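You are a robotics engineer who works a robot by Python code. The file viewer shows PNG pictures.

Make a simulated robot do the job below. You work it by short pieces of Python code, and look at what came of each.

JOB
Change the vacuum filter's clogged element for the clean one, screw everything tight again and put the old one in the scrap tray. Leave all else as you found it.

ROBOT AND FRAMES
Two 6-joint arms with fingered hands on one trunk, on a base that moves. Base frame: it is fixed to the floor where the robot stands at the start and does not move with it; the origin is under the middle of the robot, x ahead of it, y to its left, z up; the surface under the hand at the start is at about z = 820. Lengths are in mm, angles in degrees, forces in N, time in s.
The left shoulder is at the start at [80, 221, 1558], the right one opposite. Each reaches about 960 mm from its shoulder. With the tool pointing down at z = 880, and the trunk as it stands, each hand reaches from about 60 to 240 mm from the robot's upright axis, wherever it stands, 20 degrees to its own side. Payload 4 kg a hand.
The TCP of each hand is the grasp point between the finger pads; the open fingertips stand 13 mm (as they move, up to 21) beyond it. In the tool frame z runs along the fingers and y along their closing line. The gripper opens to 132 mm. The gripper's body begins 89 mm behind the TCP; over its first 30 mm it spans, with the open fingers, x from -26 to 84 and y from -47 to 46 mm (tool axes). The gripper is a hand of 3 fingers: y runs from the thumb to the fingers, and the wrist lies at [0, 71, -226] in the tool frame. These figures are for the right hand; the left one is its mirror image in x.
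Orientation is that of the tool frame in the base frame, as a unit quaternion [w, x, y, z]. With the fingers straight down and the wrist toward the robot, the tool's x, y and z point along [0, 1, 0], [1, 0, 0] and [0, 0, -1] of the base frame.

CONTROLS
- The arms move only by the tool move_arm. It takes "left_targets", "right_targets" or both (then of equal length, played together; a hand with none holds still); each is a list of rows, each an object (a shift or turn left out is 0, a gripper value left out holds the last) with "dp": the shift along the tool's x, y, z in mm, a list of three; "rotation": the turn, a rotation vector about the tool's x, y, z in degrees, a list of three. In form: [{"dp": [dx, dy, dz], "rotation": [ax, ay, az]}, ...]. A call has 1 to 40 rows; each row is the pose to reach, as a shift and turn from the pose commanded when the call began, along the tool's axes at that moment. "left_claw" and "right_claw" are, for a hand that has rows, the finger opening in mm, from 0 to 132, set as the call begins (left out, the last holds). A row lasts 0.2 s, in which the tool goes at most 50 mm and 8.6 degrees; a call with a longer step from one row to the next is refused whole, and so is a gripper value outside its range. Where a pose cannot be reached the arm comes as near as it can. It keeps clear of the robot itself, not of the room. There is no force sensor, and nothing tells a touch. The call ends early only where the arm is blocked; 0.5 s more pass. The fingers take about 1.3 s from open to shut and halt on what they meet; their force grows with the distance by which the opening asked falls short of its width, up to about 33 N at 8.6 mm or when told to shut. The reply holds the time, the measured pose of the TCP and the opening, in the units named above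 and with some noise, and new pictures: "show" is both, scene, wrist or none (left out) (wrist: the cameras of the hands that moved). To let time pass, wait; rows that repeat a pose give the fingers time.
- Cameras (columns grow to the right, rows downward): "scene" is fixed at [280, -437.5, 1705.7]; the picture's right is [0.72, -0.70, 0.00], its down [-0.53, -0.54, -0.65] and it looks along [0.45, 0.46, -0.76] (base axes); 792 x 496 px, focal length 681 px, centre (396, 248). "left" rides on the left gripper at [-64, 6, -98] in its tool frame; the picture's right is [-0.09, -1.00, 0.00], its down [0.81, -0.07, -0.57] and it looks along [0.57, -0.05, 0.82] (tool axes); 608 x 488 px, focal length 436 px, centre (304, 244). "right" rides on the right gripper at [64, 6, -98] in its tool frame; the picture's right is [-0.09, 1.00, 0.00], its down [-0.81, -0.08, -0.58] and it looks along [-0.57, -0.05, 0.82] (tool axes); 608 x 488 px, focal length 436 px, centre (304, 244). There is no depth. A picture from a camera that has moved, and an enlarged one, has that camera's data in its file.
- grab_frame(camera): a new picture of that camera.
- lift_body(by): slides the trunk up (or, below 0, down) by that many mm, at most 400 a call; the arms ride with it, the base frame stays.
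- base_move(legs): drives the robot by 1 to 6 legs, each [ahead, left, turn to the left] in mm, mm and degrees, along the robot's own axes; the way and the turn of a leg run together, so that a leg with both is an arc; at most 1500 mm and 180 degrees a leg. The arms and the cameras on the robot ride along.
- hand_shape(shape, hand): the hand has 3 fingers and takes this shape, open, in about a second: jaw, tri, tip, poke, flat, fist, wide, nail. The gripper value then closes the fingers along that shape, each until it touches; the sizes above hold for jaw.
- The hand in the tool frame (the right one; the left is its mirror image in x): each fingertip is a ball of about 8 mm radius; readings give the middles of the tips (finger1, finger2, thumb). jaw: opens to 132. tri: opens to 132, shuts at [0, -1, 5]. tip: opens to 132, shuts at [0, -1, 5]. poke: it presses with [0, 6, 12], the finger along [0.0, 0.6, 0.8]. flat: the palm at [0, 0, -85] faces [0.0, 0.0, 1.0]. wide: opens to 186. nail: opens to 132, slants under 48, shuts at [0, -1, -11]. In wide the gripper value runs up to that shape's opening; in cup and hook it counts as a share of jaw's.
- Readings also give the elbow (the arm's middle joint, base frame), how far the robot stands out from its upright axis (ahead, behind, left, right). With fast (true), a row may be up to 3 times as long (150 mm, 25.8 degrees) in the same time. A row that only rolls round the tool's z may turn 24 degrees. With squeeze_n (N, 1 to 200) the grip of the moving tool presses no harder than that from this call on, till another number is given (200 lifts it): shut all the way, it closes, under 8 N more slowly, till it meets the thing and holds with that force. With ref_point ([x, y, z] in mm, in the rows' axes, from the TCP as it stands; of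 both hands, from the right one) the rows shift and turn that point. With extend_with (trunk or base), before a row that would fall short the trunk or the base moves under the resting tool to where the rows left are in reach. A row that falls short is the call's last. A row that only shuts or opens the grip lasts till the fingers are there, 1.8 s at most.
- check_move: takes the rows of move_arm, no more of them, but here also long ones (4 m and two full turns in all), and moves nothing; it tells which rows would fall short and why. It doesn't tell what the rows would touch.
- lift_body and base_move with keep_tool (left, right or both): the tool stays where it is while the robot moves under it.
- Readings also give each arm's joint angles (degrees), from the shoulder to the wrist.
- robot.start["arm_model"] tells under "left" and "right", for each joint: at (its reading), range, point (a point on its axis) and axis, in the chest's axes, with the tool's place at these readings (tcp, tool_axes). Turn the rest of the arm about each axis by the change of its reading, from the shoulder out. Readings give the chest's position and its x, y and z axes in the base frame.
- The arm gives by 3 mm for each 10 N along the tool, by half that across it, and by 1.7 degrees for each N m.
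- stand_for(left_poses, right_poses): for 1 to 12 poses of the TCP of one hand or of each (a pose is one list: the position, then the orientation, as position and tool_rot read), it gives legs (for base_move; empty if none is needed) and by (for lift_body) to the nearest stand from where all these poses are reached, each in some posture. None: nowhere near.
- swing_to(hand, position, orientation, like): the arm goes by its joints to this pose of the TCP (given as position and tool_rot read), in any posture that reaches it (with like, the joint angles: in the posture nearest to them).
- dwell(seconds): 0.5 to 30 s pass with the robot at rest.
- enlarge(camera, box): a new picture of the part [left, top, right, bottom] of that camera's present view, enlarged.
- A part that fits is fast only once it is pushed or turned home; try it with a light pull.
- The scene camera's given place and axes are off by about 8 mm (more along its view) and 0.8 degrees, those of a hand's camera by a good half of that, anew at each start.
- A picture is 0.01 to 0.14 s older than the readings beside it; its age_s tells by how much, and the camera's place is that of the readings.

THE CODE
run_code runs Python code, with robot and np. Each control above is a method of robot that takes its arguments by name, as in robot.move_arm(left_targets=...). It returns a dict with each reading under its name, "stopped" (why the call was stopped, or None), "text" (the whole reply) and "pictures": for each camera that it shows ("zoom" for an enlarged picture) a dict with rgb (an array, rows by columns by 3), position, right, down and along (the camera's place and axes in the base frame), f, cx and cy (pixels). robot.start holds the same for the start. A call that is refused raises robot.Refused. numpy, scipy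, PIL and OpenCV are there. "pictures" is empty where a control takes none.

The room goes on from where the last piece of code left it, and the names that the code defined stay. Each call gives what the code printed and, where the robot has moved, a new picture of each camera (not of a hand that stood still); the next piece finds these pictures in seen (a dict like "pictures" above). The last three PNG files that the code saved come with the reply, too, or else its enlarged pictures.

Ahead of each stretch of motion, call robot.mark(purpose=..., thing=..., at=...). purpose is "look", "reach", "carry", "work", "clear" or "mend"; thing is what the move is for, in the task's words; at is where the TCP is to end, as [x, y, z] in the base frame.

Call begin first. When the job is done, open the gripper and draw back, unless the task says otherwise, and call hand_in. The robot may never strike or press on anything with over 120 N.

Request:
begin()

```text
The code runs in /workdir/runs/start0.
t: 0.0
left_position: [600.9, 220.4, 942.2]
left_tool_rot: [0.0, 0.707, 0.707, 0.001]
left_grip_width: 132.0
left_shape: jaw
left_fingertips: [[-12.6, 73.8, 4.6], [11.7, 74.0, 5.1], [0.5, -75.2, 3.7]]
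left_joint angles: [0.0, 38.6, 0.0, 37.6, 0.0, -115.9, 0.0]
left_elbow: [345.4, 224.0, 1287.7]
right_position: [601.1, -220.9, 941.6]
right_tool_rot: [0.0, 0.707, 0.707, -0.001]
right_grip_width: 131.6
right_shape: jaw
right_fingertips: [[12.4, 74.3, 5.3], [-11.6, 73.8, 5.6], [0.4, -75.2, 4.3]]
right_joint angles: [0.0, 38.8, 0.0, 37.3, 0.0, -115.9, 0.0]
right_elbow: [343.3, -221.0, 1292.3]
trunk travel left (down, up): [-811.0, 29.0]
robot x, y, heading: [-3.8, -1.1, 0.1]
stands out: [726.0, 290.0, 293.0, 293.0]
chest position: [5.1, 0.8, 1558.9]
chest axes: [[1.0, 0.0, -0.0036], [0.0, 1.0, 0.0], [0.0036, 0.0, 1.0]]
at 0 s; pictures: scene, right, left
```

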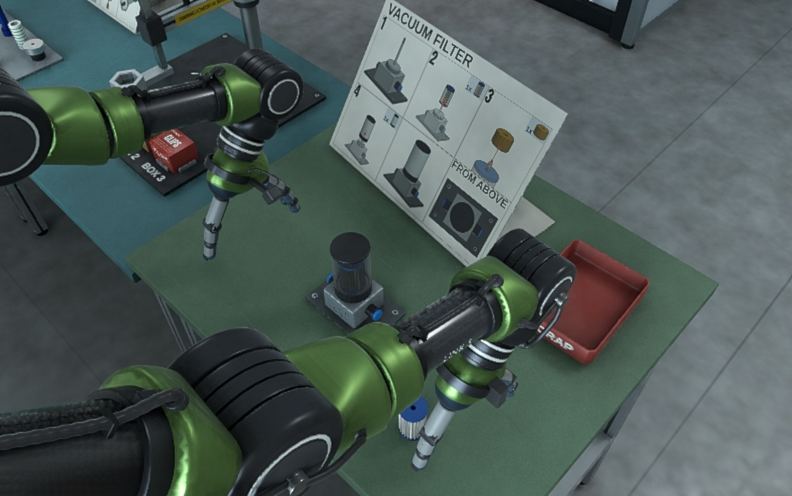

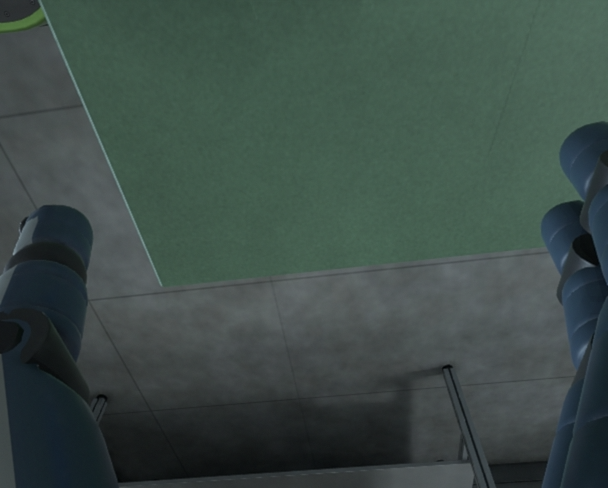

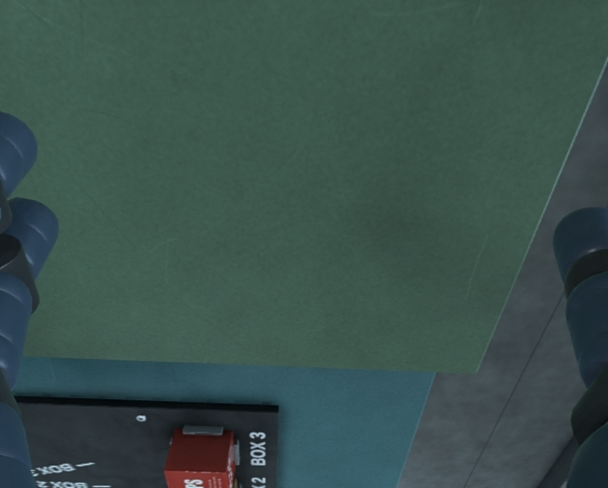

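```python
import numpy as np, json
from PIL import Image
print(robot.start.keys())
print(robot.start['arm_model'])
def sv(p,name): Image.fromarray(np.asarray(p['rgb']).astype(np.uint8)).save(name)
for i,b in enumerate([[320,0,580,270],[290,215,420,345],[370,370,470,470]]):
    r=robot.enlarge(camera='scene',box=b)
    p=r['pictures']['zoom']
    print({k:v for k,v in p.items() if k!='rgb'},p['rgb'].shape)
    sv(p,f'z{i}.png')
```

```text
dict_keys(['stopped', 'text', 't', 'left_position', 'left_tool_rot', 'left_grip_width', 'left_shape', 'left_fingertips', 'left_joint angles', 'left_elbow', 'right_position', 'right_tool_rot', 'right_grip_width', 'right_shape', 'right_fingertips', 'right_joint angles', 'right_elbow', 'trunk travel left (down, up)', 'robot x, y, heading', 'stands out', 'chest position', 'chest axes', 'pictures', 'arm_model'])
{'left': {'at': [0.0, 38.59, 0.0, 37.61, 0.0, -115.94, -0.05], 'range': [[-107.0, 107.0], [-66.0, 124.0], [0.0, 0.0], [2.0, 147.0], [-164.0, 164.0], [-115.0, 115.0], [-172.0, 172.0]], 'point': [[74.0, 220.8, 104.0], [74.4, 220.8, 0.4], [144.9, 220.8, -87.3], [338.9, 220.8, -268.1], [436.4, 220.9, -330.7], [662.4, 220.9, -385.4], [617.9, 220.9, -439.4]], 'axis': [[-0.0036, 0.0, 1.0], [0.0001, -1.0, 0.0], [0.0, 0.0, 0.0], [0.0001, -1.0, 0.0], [-0.972, 0.0, 0.2351], [0.0, -1.0, 0.0], [0.6365, 0.0, 0.7713]], 'slides': [False, False, False, False, False, False, False], 'tcp': [593.6, 220.8, -611.6], 'tool_axes': [[0.0006, 1.0, -0.0005], [1.0, -0.0006, 0.0081], [0.0081, -0.0005, -1.0]]}, 'right': {'at': [0.0, 38.76, 0.0, 37.32, 0.0, -115.94, 0.0], 'range': [[-107.0, 107.0], [-66.0, 124.0], [0.0, 0.0], [2.0, 147.0], [-164.0, 164.0], [-115.0, 115.0], [-172.0, 172.0]], 'point': [[74.0, -220.8, 104.0], [74.4, -220.8, 0.4], [145.2, -220.8, -87.1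], [339.7, -220.8, -267.3], [437.0, -220.8, -330.1], [663.0, -220.9, -385.3], [618.3, -220.9, -439.2]], 'axis': [[0.0036, 0.0, -1.0], [-0.0001, -1.0, 0.0], [0.0, 0.0, 0.0], [-0.0001, -1.0, 0.0], [0.9715, 0.0, -0.2371], [0.0, -1.0, 0.0001], [-0.6382, 0.0, -0.7698]], 'slides': [False, False, False, False, False, False, False], 'tcp': [593.6, -220.9, -611.3], 'tool_axes': [[0.0, 1.0, -0.0001], [1.0, 0.0, 0.0059], [0.0059, -0.0001, -1.0]]}}
{'position': array([ 280. , -437.5, 1705.7]), 'right': array([ 0.7154, -0.6987,  0.    ]), 'down': array([-0.5313, -0.544 , -0.6495]), 'along': array([ 0.4538,  0.4646, -0.7604]), 'f': 1251.7, 'cx': 296.8, 'cy': 455.6, 'age_s': 0.022} (496, 792, 3)
{'position': array([ 280. , -437.5, 1705.7]), 'right': array([ 0.7154, -0.6987,  0.    ]), 'down': array([-0.5313, -0.544 , -0.6495]), 'along': array([ 0.4538,  0.4646, -0.7604]), 'f': 2599.7, 'cx': 552.4, 'cy': 125.9, 'age_s': 0.022} (496, 792, 3)
{'position': array([ 280. , -437.5, 1705.7]), 'right': array([ 0.7154, -0.6987,  0.    ]), 'down': array([-0.5313, -0.544 , -0.6495]), 'along': array([ 0.4538,  0.4646, -0.7604]), 'f': 3379.6, 'cx': 277.0, 'cy': -605.1, 'age_s': 0.022} (496, 792, 3)
at 0 s; pictures: z0.png, z1.png, z2.png
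```

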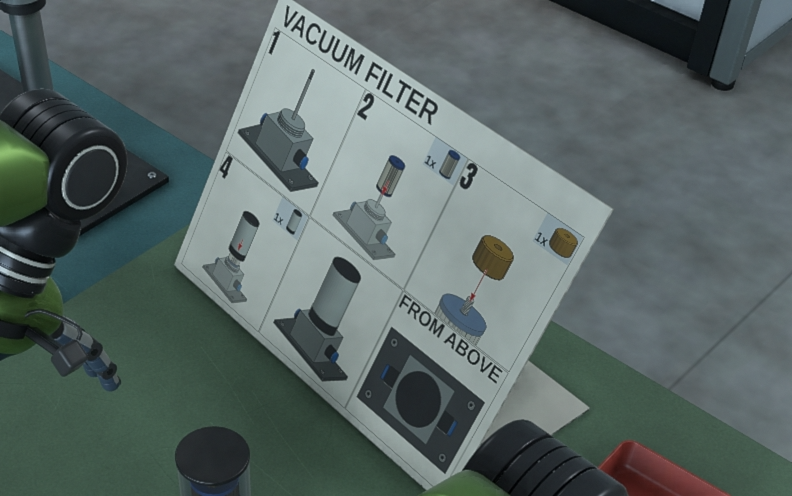

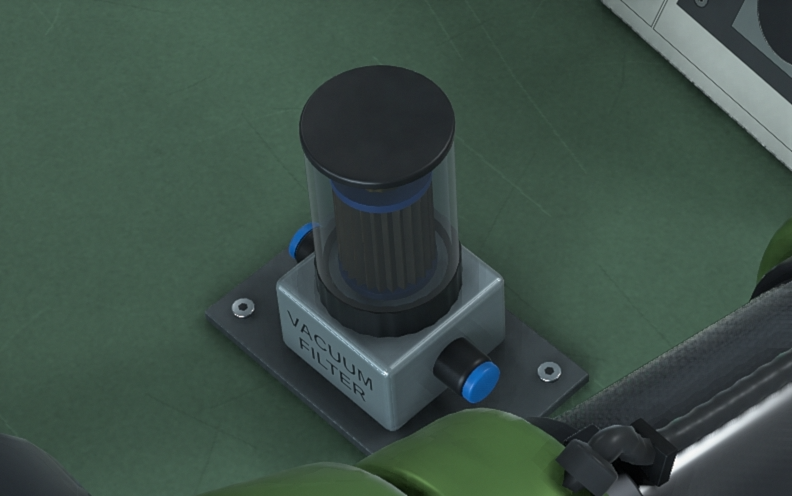

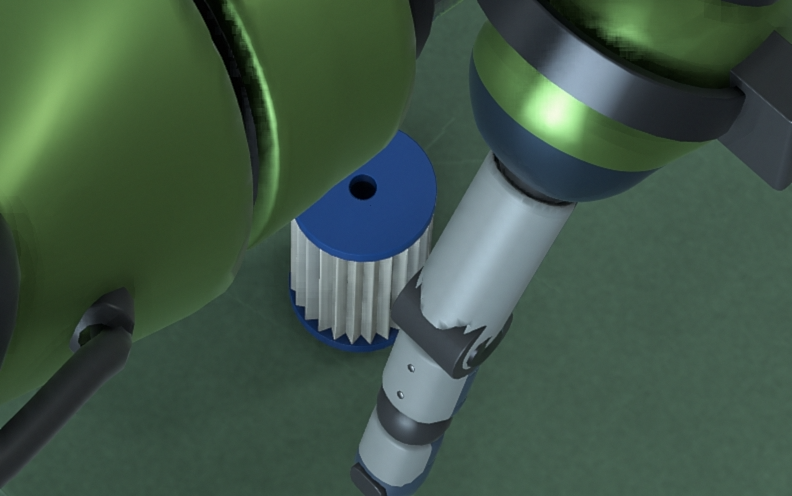

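```python
for i,b in enumerate([[345,20,475,150],[455,80,570,190],[335,100,505,260]]):
    r=robot.enlarge(camera='scene',box=b)
    p=r['pictures']['zoom']
    sv(p,f'z{i}.png')
```

```text
at 0 s; pictures: z0.png, z1.png, z2.png
```

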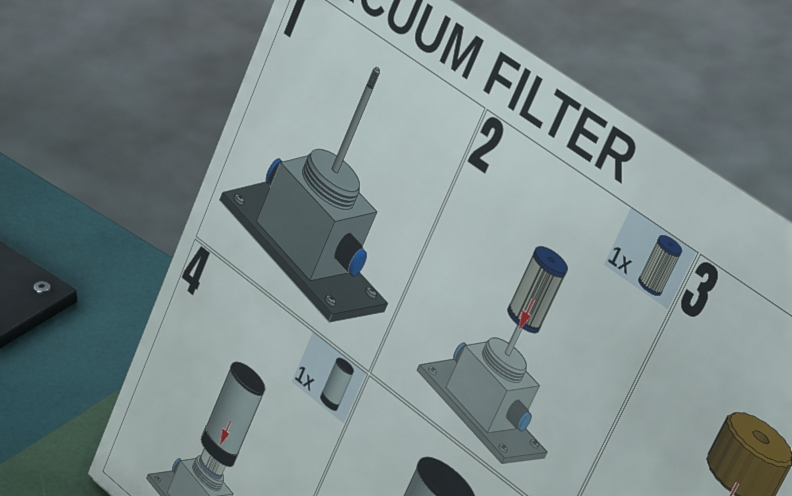

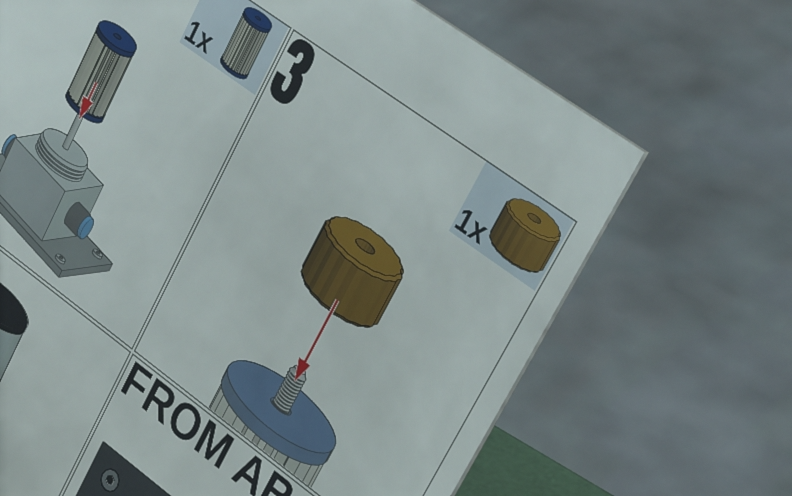

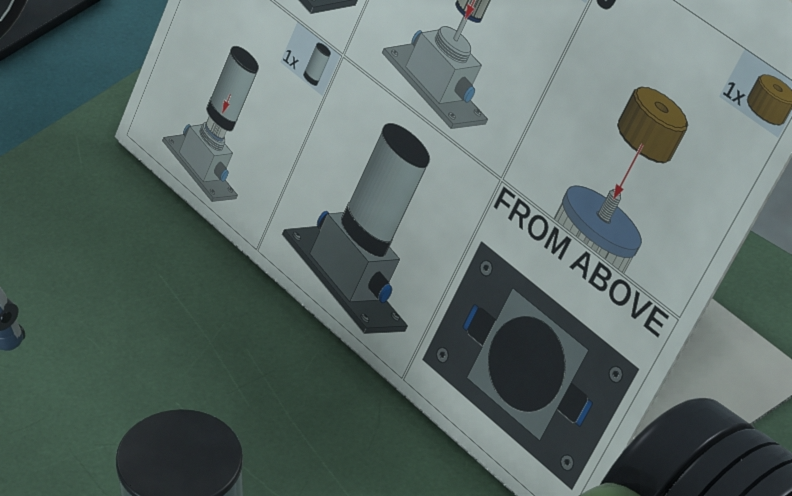

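```python
from scipy.spatial.transform import Rotation as Rot
def ray(p,u,v):
    d=np.array(p['along'])+np.array(p['right'])*(u-p['cx'])/p['f']+np.array(p['down'])*(v-p['cy'])/p['f']
    return np.array(p['position'],float),d/np.linalg.norm(d)
def hit(p,u,v,z):
    o,d=ray(p,u,v); return o+d*(z-o[2])/d[2]
def proj(p,X):
    d=np.array(X,float)-np.array(p['position']); z=d@np.array(p['along'])
    return np.array([p['cx']+p['f']*(d@np.array(p['right']))/z, p['cy']+p['f']*(d@np.array(p['down']))/z])
np.set_printoptions(precision=1,suppress=True,linewidth=160)
S0=robot.start['pictures']['scene']
Z1=robot.enlarge(camera='scene',box=[290,215,420,345])['pictures']['zoom']
Z2=robot.enlarge(camera='scene',box=[370,370,470,470])['pictures']['zoom']
for n,(u,v),z in [('plate L',(206,314),826),('plate R',(588,374),826),('screwL',(243,307),828),('screwR',(549,371),828),('blk bottom front',(392,431),826),('blk bot L',(284,343),826),('blk bot R',(506,330),826)]:
    print(n,hit(Z1,u,v,z))
for z in [860,865,870,875]:
    print(z,[hit(Z1,u,v,z) for u,v in [(391,369),(277,279),(504,278)]])
for z in [940,950,960,970,980]:
    print(z,hit(Z1,377.5,124.5,z),np.linalg.norm(hit(Z1,300,126,z)-hit(Z1,455,122,z)))
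for z in [870,880,890]:
    print('el',z,hit(Z2,363,187,z),np.linalg.norm(hit(Z2,363,187,z)-hit(Z2,437,187,z)))
print('el bottom front',hit(Z2,360,351,820))
for n,(u,v) in [('tab',(127,261)),('tab',(718,285)),('board',(330,145)),('board',(465,266)),('tab',(548,494))]:
    print(n,hit(S0,u,v,820))
for n,(u,v) in [('tray',(577,240)),('tray',(649,281)),('tray',(592,353))]:
    print(n,hit(S0,u,v,850))
r=robot.enlarge(camera='scene',box=[510,220,680,380]); sv(r['pictures']['zoom'],'z0.png'); Z3=r['pictures']['zoom']
r=robot.enlarge(camera='scene',box=[310,225,395,310]); sv(r['pictures']['zoom'],'z1.png'); Z4=r['pictures']['zoom']
r=robot.enlarge(camera='scene',box=[180,130,320,270]); sv(r['pictures']['zoom'],'z2.png'); Z5=r['pictures']['zoom']
```

```text
plate L [628.7 127.3 826. ]
plate R [721.7  -6.3 826. ]
screwL [641.3 118.  828. ]
screwR [710.3   5.  828. ]
blk bottom front [645.2  29.2 826. ]
blk bot L [642.4  93.  826. ]
blk bot R [712.9  33.4 826. ]
860 [array([650.5,  33.3, 860. ]), array([647.2,  98.9, 860. ]), array([713.7,  34.7, 860. ])]
865 [array([648.3,  30.5, 865. ]), array([645. ,  95.8, 865. ]), array([711.1,  31.9, 865. ])]
870 [array([646.1,  27.7, 870. ]), array([642.8,  92.6, 870. ]), array([708.5,  29.1, 870. ])]
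875 [array([643.9,  24.9, 875. ]), array([640.6,  89.4, 875. ]), array([706. ,  26.3, 875. ])]
940 [689.   78.2 940. ] 60.02030717262358
950 [683.6  71.5 950. ] 59.23644525316906
960 [678.3  64.7 960. ] 58.45258333371475
970 [673.  58. 970.] 57.66872141426035
980 [667.6  51.3 980. ] 56.884859494805866
el 870 [ 598.2 -145.1  870. ] 20.05019271042737
el 880 [ 594.4 -148.6  880. ] 19.810271773363585
el 890 [ 590.6 -152.1  890. ] 19.5703508362998
el bottom front [ 581.2 -162.1  820. ]
tab [464.8 399.2 820. ]
tab [1129.4 -320.7  820. ]
board [901.7 384.4 820. ]
board [863.4  -5.2 820. ]
tab [ 655.3 -337.5  820. ]
tray [1019.  -113.1  850. ]
tray [1029.6 -244.3  850. ]
tray [ 854.5 -258.7  850. ]
at 0 s; pictures: z0.png, z1.png, z2.png
```

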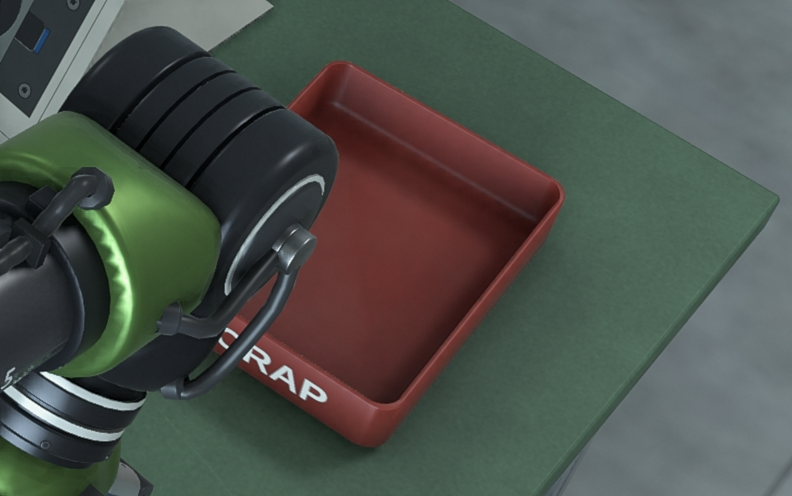

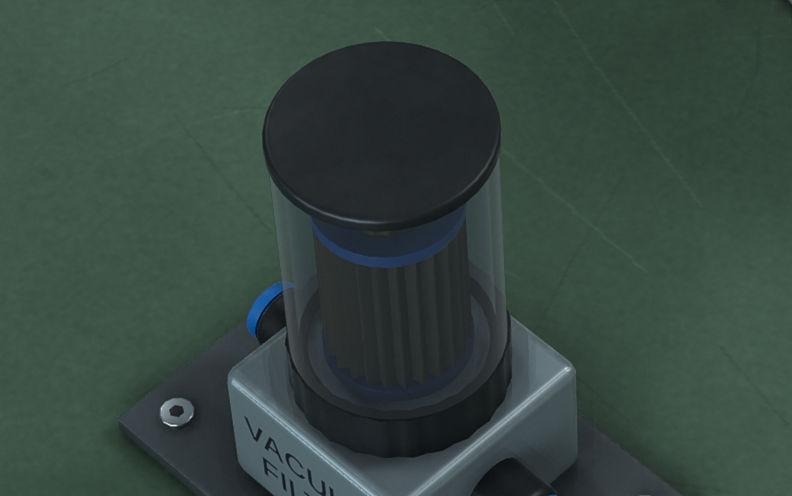

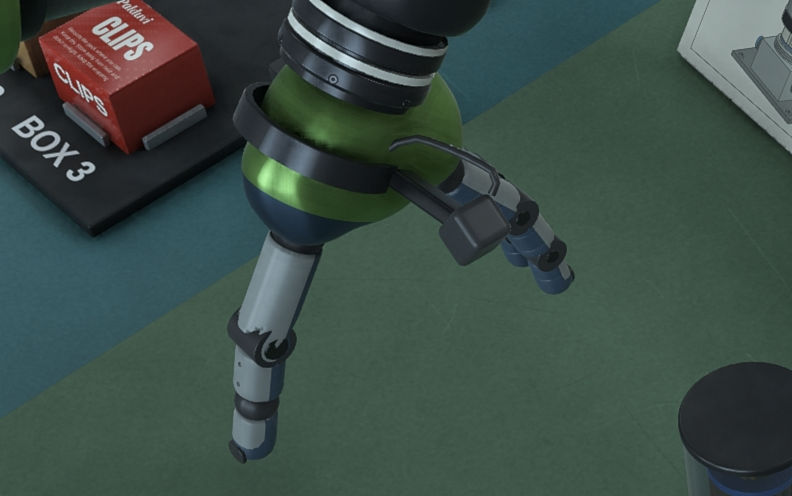

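```python
from scipy.optimize import least_squares
AM=robot.start['arm_model']
def fk(hand,q,full=False):
    m=AM[hand]; R=np.eye(3); t=np.zeros(3); pts=[]
    for i in range(7):
        a=np.array(m['axis'][i],float); p=np.array(m['point'][i],float)
        pts.append(R@p+t)
        if np.linalg.norm(a)<.5: continue
        Ri=Rot.from_rotvec(a/np.linalg.norm(a)*np.radians(q[i]-m['at'][i])).as_matrix()
        t=R@(p-Ri@p)+t; R=R@Ri
    T=np.array(m['tool_axes']).T
    if full: return R@np.array(m['tcp'])+t,R@T,pts
    return R@np.array(m['tcp'])+t,R@T
R0=np.array([[0,1,0],[1,0,0],[0,0,-1.]]).T
def Rz(a): return Rot.from_euler('z',a,degrees=True).as_matrix()
def Rdown(psi): return Rz(psi)@R0
IDX=[0,1,3,4,5,6]
def ik(hand,P,R,q0,chest):
    rg=np.array(AM[hand]['range'])[IDX]
    def f(x):
        q=np.zeros(7); q[IDX]=x
        p,r=fk(hand,q)
        return np.r_[p+chest-P, 300*Rot.from_matrix(r@R.T).as_rotvec()]
    x0=np.clip(np.array(q0,float)[IDX],rg[:,0]+.01,rg[:,1]-.01)
    s=least_squares(f,x0,bounds=(rg[:,0],rg[:,1]))
    q=np.zeros(7); q[IDX]=s.x
    return q,np.linalg.norm(s.fun)
ch0=np.array([5.1,0.8,1556.0])
print(fk('left',AM['left']['at'])[0]+ch0)
for dx,dy,dz in [(0,0,0),(100,0,0),(100,0,25),(120,0,25),(140,0,25),(100,-80,25),(100,-160,25),(140,0,-50)]:
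    print('stand',dx,dy,dz)
    for sg in (1,-1):
        q=AM['left']['at']; out=[]
        for psi in range(0,181,20):
            q,e=ik('left',np.array([677,62,945.]),Rdown(sg*psi-15),q,ch0+[dx,dy,dz])
            out.append(f"{sg*psi-15}:{'ok' if e<.5 else int(e)}({q[3]:.0f},{q[4]:.0f},{q[5]:.0f},{q[6]:.0f})")
        print('  ',' '.join(out))
```

```text
[598.7 221.6 944.4]
stand 0 0 0
   -15:54(12,0,-100,-0) 5:52(12,12,-99,16) 25:44(12,22,-94,32) 45:32(12,32,-88,47) 65:17(12,39,-79,61) 85:0(12,44,-68,75) 105:13(2,48,-52,85) 125:28(2,47,-40,103) 145:39(2,35,-27,130) 165:44(2,7,-21,172)
   -15:54(12,0,-100,-0) -35:52(12,-12,-99,-16) -55:44(12,-22,-94,-32) -75:32(12,-32,-88,-47) -95:17(12,-39,-79,-61) -115:0(12,-44,-68,-75) -135:13(2,-48,-52,-85) -155:28(2,-47,-40,-103) -175:39(2,-34,-27,-131) -195:44(2,-7,-21,-172)
stand 100 0 0
   -15:ok(34,2,-115,3) 5:ok(37,14,-114,21) 25:ok(44,25,-111,40) 45:ok(52,34,-105,58) 65:ok(60,39,-96,76) 85:ok(67,40,-85,93) 105:ok(73,37,-74,110) 125:ok(78,29,-63,131) 145:ok(80,16,-55,156) 165:35(81,7,-51,172)
   -15:ok(34,2,-115,3) -35:ok(36,-11,-114,-16) -55:ok(42,-22,-112,-35) -75:ok(49,-31,-107,-53) -95:ok(57,-38,-99,-71) -115:ok(65,-40,-88,-88) -135:ok(71,-38,-77,-105) -155:ok(76,-32,-66,-125) -175:ok(80,-20,-57,-148) -195:11(81,-6,-52,-172)
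stand 100 0 25
   -15:ok(12,2,-102,2) 5:0(2,13,-94,17) 25:8(2,23,-90,31) 45:20(2,33,-84,44) 65:35(2,40,-75,57) 85:52(2,46,-65,70) 105:69(2,50,-53,84) 125:84(2,49,-40,102) 145:94(2,35,-26,132) 165:99(2,9,-20,172)
   -15:ok(12,2,-102,2) -35:ok(20,-10,-105,-14) -55:ok(31,-21,-105,-32) -75:ok(41,-31,-102,-50) -95:ok(51,-37,-94,-68) -115:ok(59,-40,-85,-85) -135:ok(66,-39,-73,-102) -155:ok(72,-33,-62,-122) -175:ok(75,-21,-52,-146) -195:9(76,-6,-48,-172)
stand 120 0 25
   -15:ok(36,2,-113,3) 5:ok(39,14,-112,22) 25:ok(45,25,-109,40) 45:ok(52,33,-102,57) 65:ok(60,39,-94,74) 85:ok(67,40,-83,91) 105:ok(73,38,-71,109) 125:ok(77,30,-60,129) 145:ok(80,16,-51,155) 165:36(80,8,-48,172)
   -15:ok(36,2,-113,3) -35:ok(37,-10,-113,-15) -55:ok(42,-21,-110,-33) -75:ok(50,-31,-105,-51) -95:ok(57,-37,-97,-69) -115:ok(64,-40,-87,-85) -135:ok(71,-39,-75,-102) -155:ok(76,-33,-64,-122) -175:ok(79,-21,-54,-145) -195:6(80,-6,-49,-172)
stand 140 0 25
   -15:7(41,3,-115,4) 5:1(47,15,-115,23) 25:ok(53,26,-111,42) 45:ok(59,34,-104,59) 65:ok(65,39,-95,76) 85:ok(72,40,-84,92) 105:ok(77,37,-72,110) 125:ok(81,29,-60,131) 145:ok(84,15,-52,156) 165:38(84,8,-48,172)
   -15:7(41,3,-115,4) -35:5(44,-10,-115,-15) -55:ok(50,-21,-113,-34) -75:ok(56,-31,-108,-52) -95:ok(63,-37,-99,-69) -115:ok(69,-40,-89,-85) -135:ok(75,-39,-77,-102) -155:ok(80,-33,-65,-121) -175:ok(83,-22,-55,-145) -195:3(84,-5,-50,-172)
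stand 100 -80 25
   -15:ok(36,-4,-113,-5) 5:ok(37,9,-113,13) 25:ok(41,20,-110,31) 45:ok(49,30,-106,49) 65:ok(56,37,-98,66) 85:ok(63,40,-88,83) 105:ok(70,39,-77,100) 125:ok(75,34,-65,119) 145:ok(79,23,-55,142) 165:ok(80,6,-49,171)
   -15:ok(36,-4,-113,-5) -35:ok(39,-15,-112,-24) -55:ok(45,-26,-108,-42) -75:ok(53,-34,-101,-59) -95:ok(61,-39,-92,-76) -115:ok(67,-40,-81,-93) -135:ok(73,-37,-70,-111) -155:ok(77,-28,-58,-132) -175:ok(80,-14,-51,-159) -195:45(80,-8,-47,-172)
stand 100 -160 25
   -15:ok(40,-9,-114,-14) 5:ok(39,3,-115,5) 25:ok(42,15,-113,23) 45:ok(48,26,-109,42) 65:ok(55,34,-103,59) 85:ok(62,39,-93,76) 105:ok(69,40,-82,92) 125:ok(74,37,-70,110) 145:ok(79,29,-59,131) 165:ok(81,14,-51,157)
   -15:ok(40,-9,-114,-14) -35:ok(45,-21,-111,-32) -55:ok(51,-30,-106,-50) -75:ok(59,-37,-98,-68) -95:ok(66,-40,-88,-84) -115:ok(72,-39,-76,-101) -135:ok(77,-34,-65,-120) -155:ok(80,-22,-55,-144) -175:0(82,-5,-49,-172) -195:82(81,-12,-46,-172)
stand 140 0 -50
   -15:56(20,3,-115,4) 5:57(30,15,-115,23) 25:40(61,28,-115,48) 45:1(74,37,-115,68) 65:ok(80,40,-105,84) 85:ok(85,40,-93,101) 105:ok(90,35,-82,118) 125:ok(94,27,-71,137) 145:ok(96,13,-64,160) 165:44(97,7,-61,172)
   -15:56(20,3,-115,4) -35:56(24,-10,-115,-15) -55:51(50,-23,-115,-38) -75:19(70,-33,-115,-60) -95:ok(77,-39,-110,-77) -115:ok(83,-40,-98,-94) -135:ok(88,-38,-87,-110) -155:ok(93,-31,-76,-128) -175:ok(96,-19,-67,-150) -195:8(97,-6,-62,-172)
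at 0 s; pictures: none, as the robot has not moved
```

```python
from PIL import ImageDraw
def qR(q): return Rot.from_quat([q[1],q[2],q[3],q[0]]).as_matrix()
def Rq(R):
    q=Rot.from_matrix(R).as_quat(); return [q[3],q[0],q[1],q[2]]
def tips(r,h):
    return np.array(r[h+'_position'])+np.array(r[h+'_fingertips'])@qR(r[h+'_tool_rot']).T
def overlay(p,pts,name,rad=None,lines=None):
    im=Image.fromarray(np.asarray(p['rgb']).astype(np.uint8)); d=ImageDraw.Draw(im)
    for X in pts:
        u,v=proj(p,X)
        d.line([u-3,v,u+3,v],fill=(255,0,0)); d.line([u,v-3,u,v+3],fill=(255,0,0))
        if rad:
            rr=rad*p['f']/np.linalg.norm(np.array(X)-p['position']); d.ellipse([u-rr,v-rr,u+rr,v+rr],outline=(255,255,0))
    for L in (lines or []):
        d.line([tuple(proj(p,X)) for X in L],fill=(255,255,0))
    im.save(name)
st=robot.start
overlay(Z5,tips(st,'left'),'z0.png',8)
Z6=robot.enlarge(camera='scene',box=[390,360,530,490])['pictures']['zoom']
overlay(Z6,tips(st,'right'),'z1.png',8)
overlay(st['pictures']['left'],tips(st,'left'),'z2.png',8)
```

```text
at 0 s; pictures: z0.png, z1.png, z2.png
```

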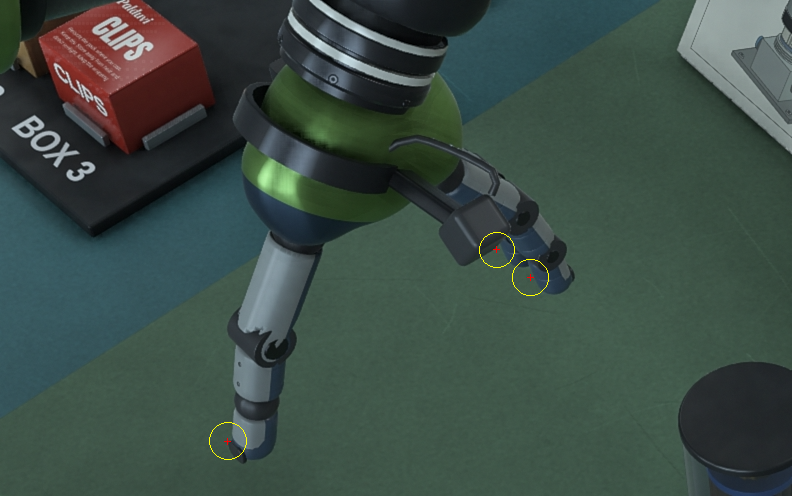

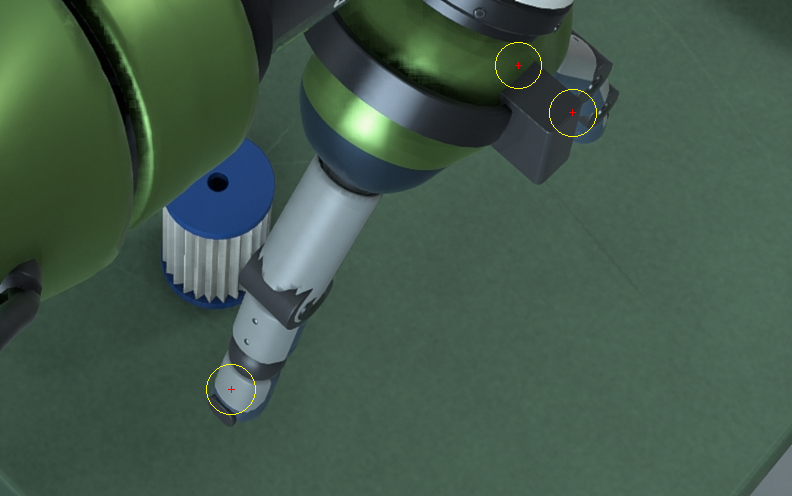

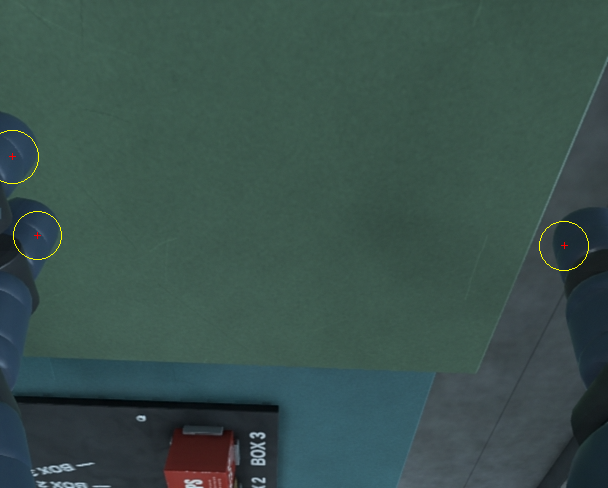

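```python
chest=np.array(st['chest position']); print(chest, st['chest axes'])
CA=np.array(st['chest axes']).T
print(CA@fk('left',AM['left']['at'])[0]+chest, st['left_position'])
print(fk('left',AM['left']['at'])[0]+chest)
chE=np.array(st['left_position'])-fk('left',AM['left']['at'])[0]; print(chE)
for dx in (100,108,116,124):
  for z in (936,950):
    q=AM['left']['at']; out=[]
    for psi in (-15,15,45,90,140,150,-45,-90,-180):
        q,e=ik('left',np.array([672,68,z*1.]),Rdown(psi),[0,38,0,50,np.clip(psi,-30,30),-100,psi*0.9],chE+[dx,0,25])
        out.append(f"{psi}:{'ok' if e<.5 else round(e,1)}({q[3]:.0f},{q[4]:.0f},{q[5]:.0f},{q[6]:.0f})")
    print(dx,z,' '.join(out))
print(robot.stand_for(left_poses=[[672,68,945]+Rq(Rdown(a)) for a in (-170,-120,-60,-15,30,90,140)],right_poses=[[672,68,1000]+Rq(Rdown(150)),[592,-144,860]+Rq(Rdown(150))]))
```

```text
[   5.1    0.8 1558.9] [[1.0, 0.0, -0.0036], [0.0, 1.0, 0.0], [0.0036, 0.0, 1.0]]
[596.5 221.6 945.2] [600.9, 220.4, 942.2]
[598.7 221.6 947.3]
[   7.3   -0.4 1553.8]
100 936 -15:ok(23,1,-106,2) 15:ok(32,19,-106,28) 45:ok(46,33,-100,55) 90:ok(64,40,-79,93) 140:ok(76,21,-52,146) 150:ok(77,13,-49,160) -45:ok(30,-16,-107,-24) -90:ok(50,-36,-96,-64) -180:ok(76,-17,-50,-153)
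100 950 -15:ok(32,1,-112,2) 15:ok(39,19,-110,29) 45:ok(50,33,-103,57) 90:ok(67,40,-81,95) 140:ok(78,21,-54,147) 150:ok(79,12,-51,161) -45:ok(37,-16,-111,-25) -90:ok(54,-36,-99,-66) -180:ok(79,-16,-52,-154)
108 936 -15:ok(31,2,-110,2) 15:ok(37,19,-108,29) 45:ok(49,33,-101,56) 90:ok(66,40,-79,94) 140:ok(77,21,-52,146) 150:ok(78,12,-49,161) -45:ok(35,-16,-109,-24) -90:ok(53,-36,-97,-64) -180:ok(78,-17,-50,-153)
108 950 -15:ok(37,2,-115,2) 15:ok(43,20,-112,30) 45:ok(53,33,-104,57) 90:ok(69,40,-81,95) 140:ok(80,20,-54,147) 150:ok(81,12,-51,161) -45:ok(41,-16,-113,-26) -90:ok(57,-36,-100,-66) -180:ok(81,-16,-53,-154)
116 936 -15:ok(36,2,-112,3) 15:ok(41,19,-110,30) 45:ok(52,33,-102,56) 90:ok(68,40,-80,94) 140:ok(79,21,-52,147) 150:ok(80,12,-49,161) -45:ok(40,-16,-111,-25) -90:ok(55,-36,-98,-64) -180:ok(79,-17,-51,-153)
116 950 -15:3.8(39,2,-115,3) 15:ok(46,20,-113,31) 45:ok(56,33,-105,58) 90:ok(71,40,-82,96) 140:ok(82,20,-55,148) 150:ok(83,12,-52,162) -45:ok(45,-16,-114,-26) -90:ok(59,-36,-101,-66) -180:ok(82,-16,-53,-154)
124 936 -15:ok(40,2,-114,3) 15:ok(45,20,-111,31) 45:ok(55,33,-103,57) 90:ok(70,40,-80,95) 140:ok(81,20,-53,147) 150:ok(81,12,-49,162) -45:ok(44,-16,-113,-25) -90:ok(58,-36,-99,-65) -180:ok(81,-17,-51,-152)
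124 950 -15:8.8(40,2,-115,3) 15:ok(50,20,-115,32) 45:ok(58,34,-105,59) 90:ok(73,40,-82,96) 140:ok(83,20,-55,148) 150:ok(84,11,-52,162) -45:2.6(47,-16,-115,-26) -90:ok(61,-36,-101,-66) -180:ok(84,-17,-54,-153)
{'stopped': None, 'text': 'legs: None\nby: None', 'legs': None, 'by': None, 'pictures': {}}
at 0 s; pictures: scene
```

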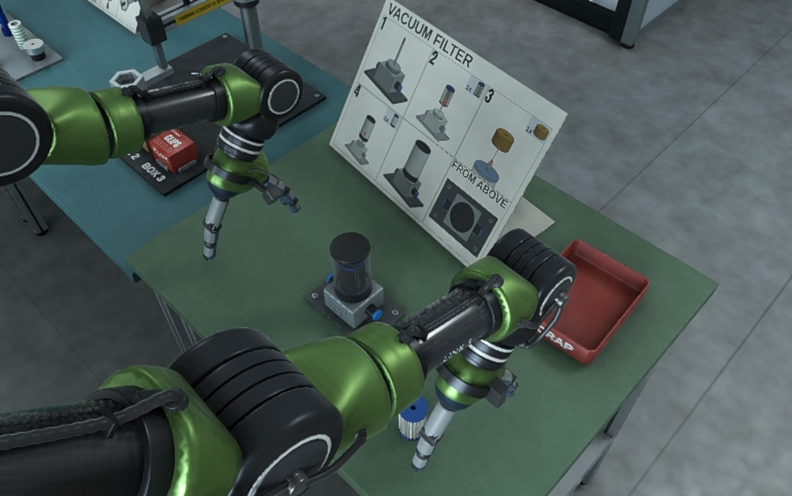

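```python
robot.mark(purpose='reach',thing='vacuum filter',at=[701,220,942])
r=robot.base_move(legs=[[102,0,0]])
print(r['text'])
last=r
```

```text
t: 2.2
left_position: [699.7, 220.0, 942.0]
left_tool_rot: [0.0, 0.708, 0.706, 0.001]
left_grip_width: 132.0
left_shape: jaw
left_fingertips: [[-12.6, 73.8, 4.6], [11.7, 74.0, 5.1], [0.5, -75.2, 3.7]]
left_joint angles: [0.0, 38.6, 0.0, 37.6, 0.0, -116.0, 0.0]
left_elbow: [446.7, 221.4, 1289.8]
right_position: [699.1, -223.2, 944.4]
right_tool_rot: [0.0, 0.708, 0.707, -0.001]
right_grip_width: 131.6
right_shape: jaw
right_fingertips: [[12.4, 74.3, 5.3], [-11.6, 73.8, 5.6], [0.4, -75.2, 4.3]]
right_joint angles: [0.0, 38.7, 0.0, 37.4, 0.0, -116.0, 0.0]
right_elbow: [442.5, -220.3, 1287.6]
trunk travel left (down, up): [-811.0, 29.0]
robot x, y, heading: [100.5, 0.4, 0.0]
stands out: [725.0, 290.0, 293.0, 293.0]
chest position: [104.4, 0.9, 1558.9]
chest axes: [[1.0, -0.0017, -0.0025], [0.0017, 1.0, 0.0], [0.0025, 0.0, 1.0]]
at 2 s; pictures: scene, right, left
```

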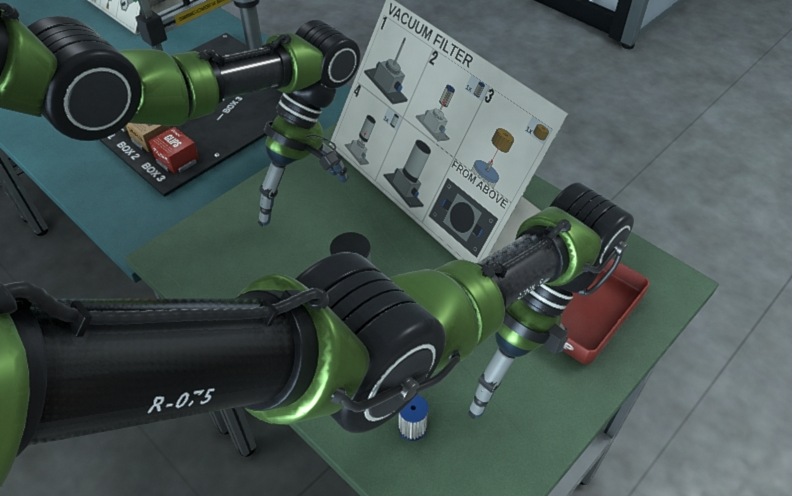

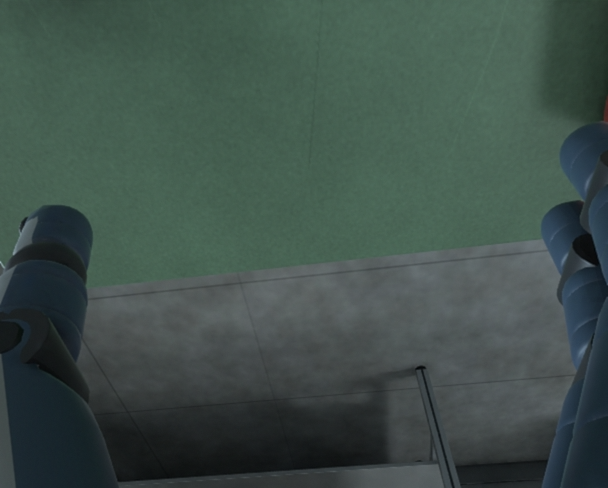

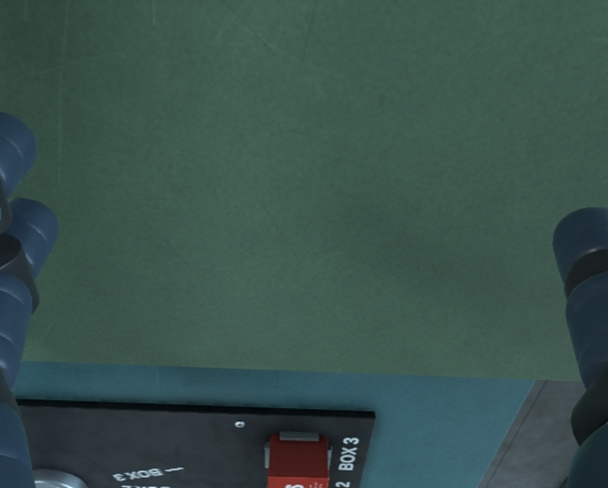

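```python
from scipy.spatial.transform import Slerp
g=robot.grab_frame(camera='left'); print(g.keys(), g['text'])
for i in range(4):
    g=robot.grab_frame(camera='left'); p=g['pictures']['left']; print(p['position'],p['along']*100,g.get('left_position'))
CMD={'left':[np.array([700.3,220.8,942.2]),0.0],'right':[np.array([700.3,-221.0,942.2]),0.0]}  # position, yaw (tool down)
def rows_for(h,poses):
    P0,a0=CMD[h]; Rc=Rdown(a0)
    out=[]
    for P,a in poses:
        d=a-a0
        out.append({'dp':[float(x) for x in Rc.T@(np.array(P,float)-P0)],'rotation':[0.0,0.0,float(-d)]})
    return out
def chk(h,poses): 
    return robot.check_move(**{h+'_targets':rows_for(h,poses)})['text']
F=np.array([672,68.])
print(chk('left',[((695,200,990),-45),((690,150,1010),-120),((672,68,1010),-178),((672,68,938),-178)]+[((672,68,938),a) for a in range(-160,150,15)]))
print(chk('left',[((695,200,990),-45),((690,150,1010),-120),((672,68,1010),-178),((672,68,950),-178)]+[((672,68,950),a) for a in range(-160,150,15)]))
print(chk('right',[((690,-215,960),30),((660,-200,1000),90),((620,-170,1050),160),((672,68,1010),160),((672,68,920),160),((592,-144,865),160),((900,-190,875),160)]))
ZE=robot.enlarge(camera='scene',box=[375,385,455,450])['pictures']['zoom']; sv(ZE,'z0.png')
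```

```text
dict_keys(['stopped', 'text', 'taken', 'pictures']) taken
[ 706.6  156.1 1040.7] [ -4.9  57.2 -81.9] None
[ 706.6  156.1 1040.7] [ -4.9  57.2 -81.9] None
[ 706.6  156.1 1040.7] [ -4.9  57.2 -81.9] None
[ 706.6  156.1 1040.7] [ -4.9  57.2 -81.9] None
left hand would fall short: row 1, 2 (row 1: joint 5 at its end (1 is at the shoulder); short by 52.0 mm and 44.0 degrees; another posture of the arm reaches the last pose; with extend_with the robot looks for a place from which the rows are in reach)
left fingertips at the last pose, as now bent (base frame): [[621.0, 124.0, 935.0], [606.0, 106.0, 934.0], [728.0, 19.0, 936.0]]
left hand would fall short: row 1, 2, 13, 14, 15, 16, 17 (row 1: joint 5 at its end (1 is at the shoulder); short by 52.0 mm and 44.0 degrees; another posture of the arm reaches the last pose; with extend_with the robot looks for a place from which the rows are in reach)
left fingertips at the last pose, as now bent (base frame): [[621.0, 124.0, 947.0], [606.0, 106.0, 946.0], [728.0, 19.0, 948.0]]
right hand would fall short: row 1, 2, 3, 7 (row 1: joint 5 at its end (1 is at the shoulder); short by 22.0 mm and 28.0 degrees; the last pose is in reach with the trunk moved by -150.0 mm; with extend_with the robot looks for a place from which the rows are in reach)
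right fingertips at the last pose, as now bent (base frame): [[824.0, -177.0, 871.0], [832.0, -155.0, 871.0], [968.0, -217.0, 872.0]]
at 2 s; pictures: scene, z0.png
```

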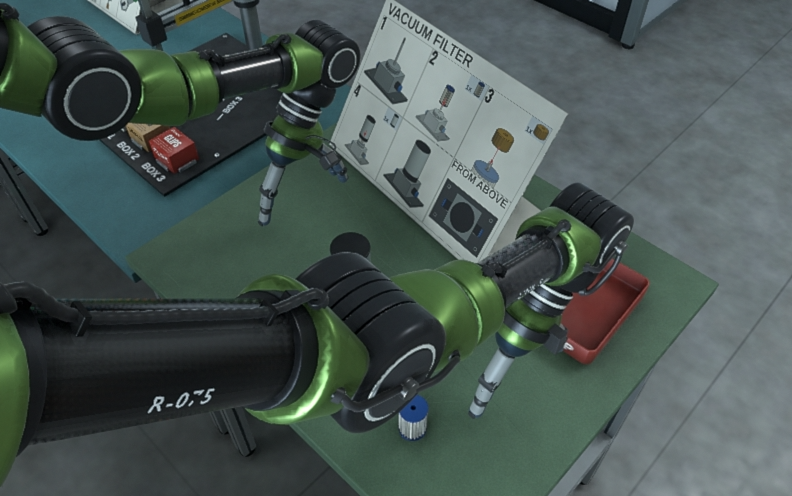

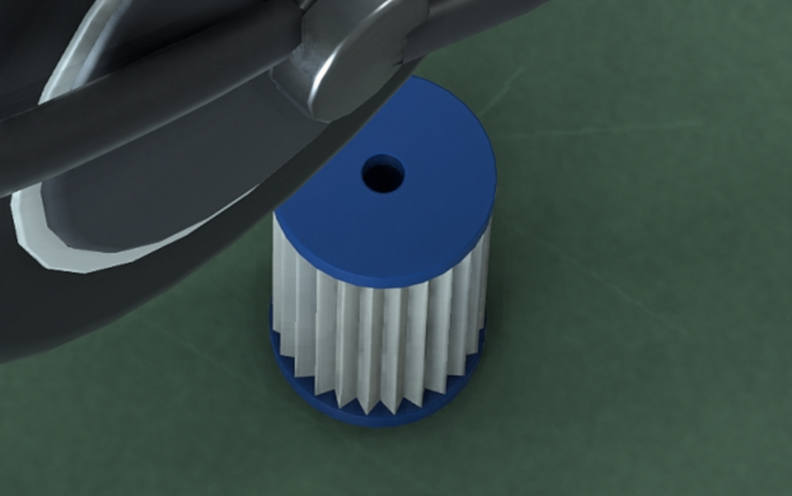

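```python
robot.mark(purpose='reach',thing='vacuum filter',at=[700,221,967])
r=robot.lift_body(by=25); last=r
print(r['text'])
for h in CMD: CMD[h][0]=CMD[h][0]+[0,0,25]
from scipy.interpolate import PchipInterpolator
def spline(h,wps,n=None,vmax=40,amax=8.0,start=None):
    P0,a0=start or CMD[h]
    W=np.array([list(P0)+[a0]]+[list(P)+[a] for P,a in wps],float)
    seg=np.maximum(np.linalg.norm(np.diff(W[:,:3],axis=0),axis=1)/vmax,np.abs(np.diff(W[:,3]))/amax)
    t=np.r_[0,np.cumsum(seg)]
    f=PchipInterpolator(t,W,axis=0)
    tt=np.linspace(0,t[-1],600); X=f(tt)
    c=np.r_[0,np.cumsum(np.maximum(np.linalg.norm(np.diff(X[:,:3],axis=0),axis=1)/vmax,np.abs(np.diff(X[:,3]))/amax))]
    n=n or max(1,int(np.ceil(c[-1])))
    Y=f(np.interp(np.linspace(0,c[-1],n+1)[1:],c,tt))
    return [(y[:3],y[3]) for y in Y]
pl=spline('left',[((703,205,968),-45),((700,180,990),-90),((688,135,1015),-135),((672,68,1015),-178)],n=24)
pr=spline('right',[((700,-220,968),40),((680,-210,990),85),((620,-175,1050),160)],n=24)
print(robot.check_move(left_targets=rows_for('left',pl),right_targets=rows_for('right',pr))['text'])
```

```text
t: 3.4
left_position: [702.4, 219.8, 966.9]
left_tool_rot: [0.0, 0.708, 0.706, 0.0]
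left_grip_width: 132.0
left_shape: jaw
left_fingertips: [[-12.6, 73.8, 4.6], [11.7, 74.0, 5.1], [0.5, -75.2, 3.7]]
left_joint angles: [0.0, 38.8, 0.0, 37.3, 0.0, -115.8, 0.0]
left_elbow: [447.7, 219.6, 1317.5]
right_position: [700.4, -222.8, 967.3]
right_tool_rot: [-0.001, 0.708, 0.707, -0.002]
right_grip_width: 131.6
right_shape: jaw
right_fingertips: [[12.4, 74.3, 5.3], [-11.6, 73.8, 5.6], [0.4, -75.2, 4.3]]
right_joint angles: [0.0, 38.9, 0.0, 37.0, 0.0, -115.8, 0.0]
right_elbow: [446.6, -221.9, 1317.3]
trunk travel left (down, up): [-836.0, 4.0]
robot x, y, heading: [100.6, 0.4, 0.0]
stands out: [727.0, 290.0, 293.0, 293.0]
chest position: [107.4, -0.7, 1584.2]
chest axes: [[1.0, -0.0017, -0.004], [0.0017, 1.0, 0.0], [0.004, 0.0, 1.0]]
every row is in reach
left fingertips at the last pose, as now bent (base frame): [[596.0, 77.0, 1011.0], [597.0, 53.0, 1012.0], [745.0, 69.0, 1013.0]]
right fingertips at the last pose, as now bent (base frame): [[544.0, -162.0, 1047.0], [552.0, -139.0, 1047.0], [688.0, -202.0, 1048.0]]
at 3 s; pictures: scene, right, left
```

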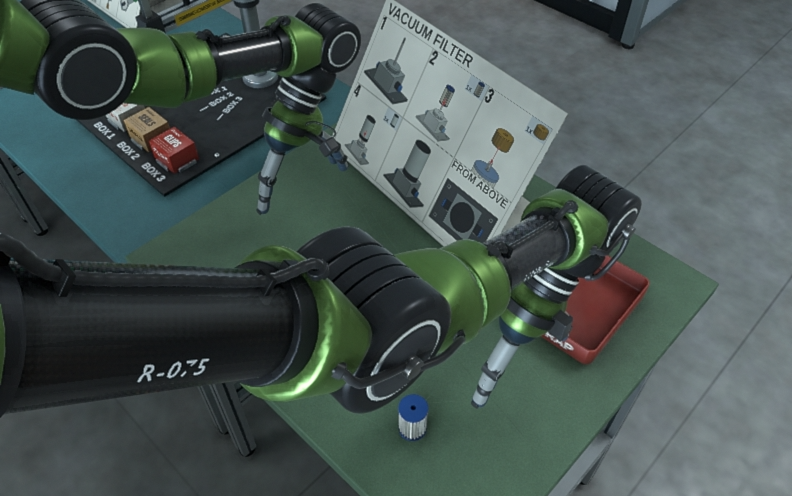

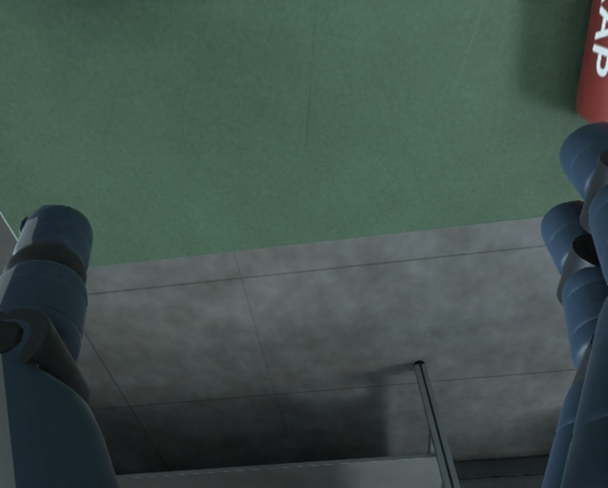

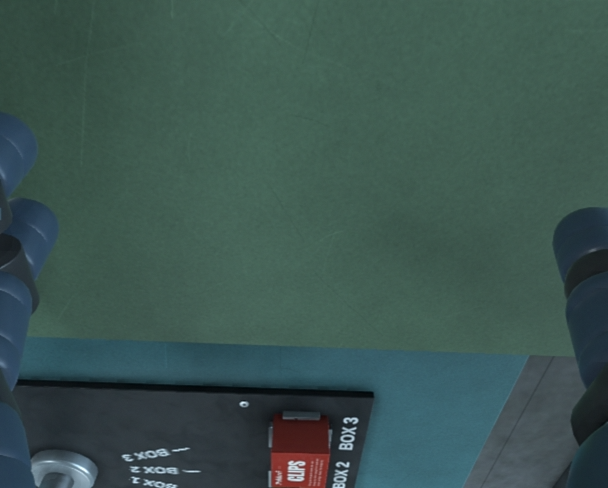

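```python
LOG=[]
def yaw_of(q,near=0):
    R=qR(q); a=np.degrees(np.arctan2(R[1,1],R[0,1])); return a+360*round((near-a)/360)
def rep(r,hs):
    for h in hs:
        R=qR(r[h+'_tool_rot'])
        print(f"t={r['t']:.1f} {h} pos",np.array(r[h+'_position']),'cmd',CMD[h][0],'yaw %.1f cmd %.1f'%(yaw_of(r[h+'_tool_rot'],CMD[h][1]),CMD[h][1]),'tilt',np.degrees(R[:2,2]),'w',r[h+'_grip_width'],'tips',r[h+'_fingertips'],'q',r[h+'_joint angles'],'stopped',r['stopped'])
def go(left=None,right=None,lc=None,rc=None,quiet=False,**kw):
    global last
    a={}
    if left: a['left_targets']=rows_for('left',left)
    if right: a['right_targets']=rows_for('right',right)
    if lc is not None: a['left_claw']=lc
    if rc is not None: a['right_claw']=rc
    r=robot.move_arm(**a,**kw); last=r
    hs=[]
    if left: CMD['left']=[np.array(left[-1][0],float),float(left[-1][1])]; hs.append('left')
    if right: CMD['right']=[np.array(right[-1][0],float),float(right[-1][1])]; hs.append('right')
    LOG.append((r,{h:[CMD[h][0].copy(),CMD[h][1]] for h in CMD}))
    if not quiet: rep(r,hs)
    if r['stopped'] or 'short' in r['text']: print('!!!',r['text'])
    return r
robot.mark(purpose='reach',thing='filter bowl',at=[672,68,1015])
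r=go(left=pl,right=pr,lc=92,rc=72,show='both')
print(r['text'])
A1=r['pictures']
```

```text
t=9.5 left pos [ 671.1   65.5 1015.9] cmd [ 672.   68. 1015.] yaw -178.1 cmd -178.0 tilt [0.1 0.1] w 92.9 tips [[-12.7, 54.6, 5.1], [12.3, 54.0, 4.9], [0.0, -55.0, 4.0]] q [-20.6, 9.9, 0.0, 90.0, -16.3, -63.0, -154.7] stopped None
t=9.5 right pos [ 617.3 -177.4 1052.5] cmd [ 620. -175. 1050.] yaw 160.0 cmd 160.0 tilt [-0.3 -0. ] w 70.8 tips [[11.0, 44.6, 5.6], [-12.0, 44.2, 5.1], [-0.4, -45.2, 4.4]] q [-10.7, 0.0, 0.0, 108.2, -20.1, -73.5, -149.6] stopped None
t: 9.5
left_position: [671.1, 65.5, 1015.9]
left_tool_rot: [-0.001, 0.719, -0.695, 0.0]
left_grip_width: 92.9
left_shape: jaw
left_fingertips: [[-12.7, 54.6, 5.1], [12.3, 54.0, 4.9], [0.0, -55.0, 4.0]]
left_joint angles: [-20.6, 9.9, 0.0, 90.0, -16.3, -63.0, -154.7]
left_elbow: [275.8, 186.5, 1219.5]
right_position: [617.3, -177.4, 1052.5]
right_tool_rot: [-0.002, -0.573, 0.819, 0.001]
right_grip_width: 70.8
right_shape: jaw
right_fingertips: [[11.0, 44.6, 5.6], [-12.0, 44.2, 5.1], [-0.4, -45.2, 4.4]]
right_joint angles: [-10.7, 0.0, 0.0, 108.2, -20.1, -73.5, -149.6]
right_elbow: [217.1, -213.8, 1207.0]
left joints allow a turn about the tool's z of: [10.0, -100.0]
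right joints allow a turn about the tool's z of: [70.0, -20.0]
trunk travel left (down, up): [-836.0, 4.0]
robot x, y, heading: [100.6, 0.4, 0.0]
stands out: [647.0, 290.0, 313.0, 305.0]
chest position: [104.5, 0.0, 1583.2]
chest axes: [[1.0, -0.0017, -0.002], [0.0017, 1.0, 0.0002], [0.002, -0.0002, 1.0]]
at 10 s; pictures: scene, right, left
```

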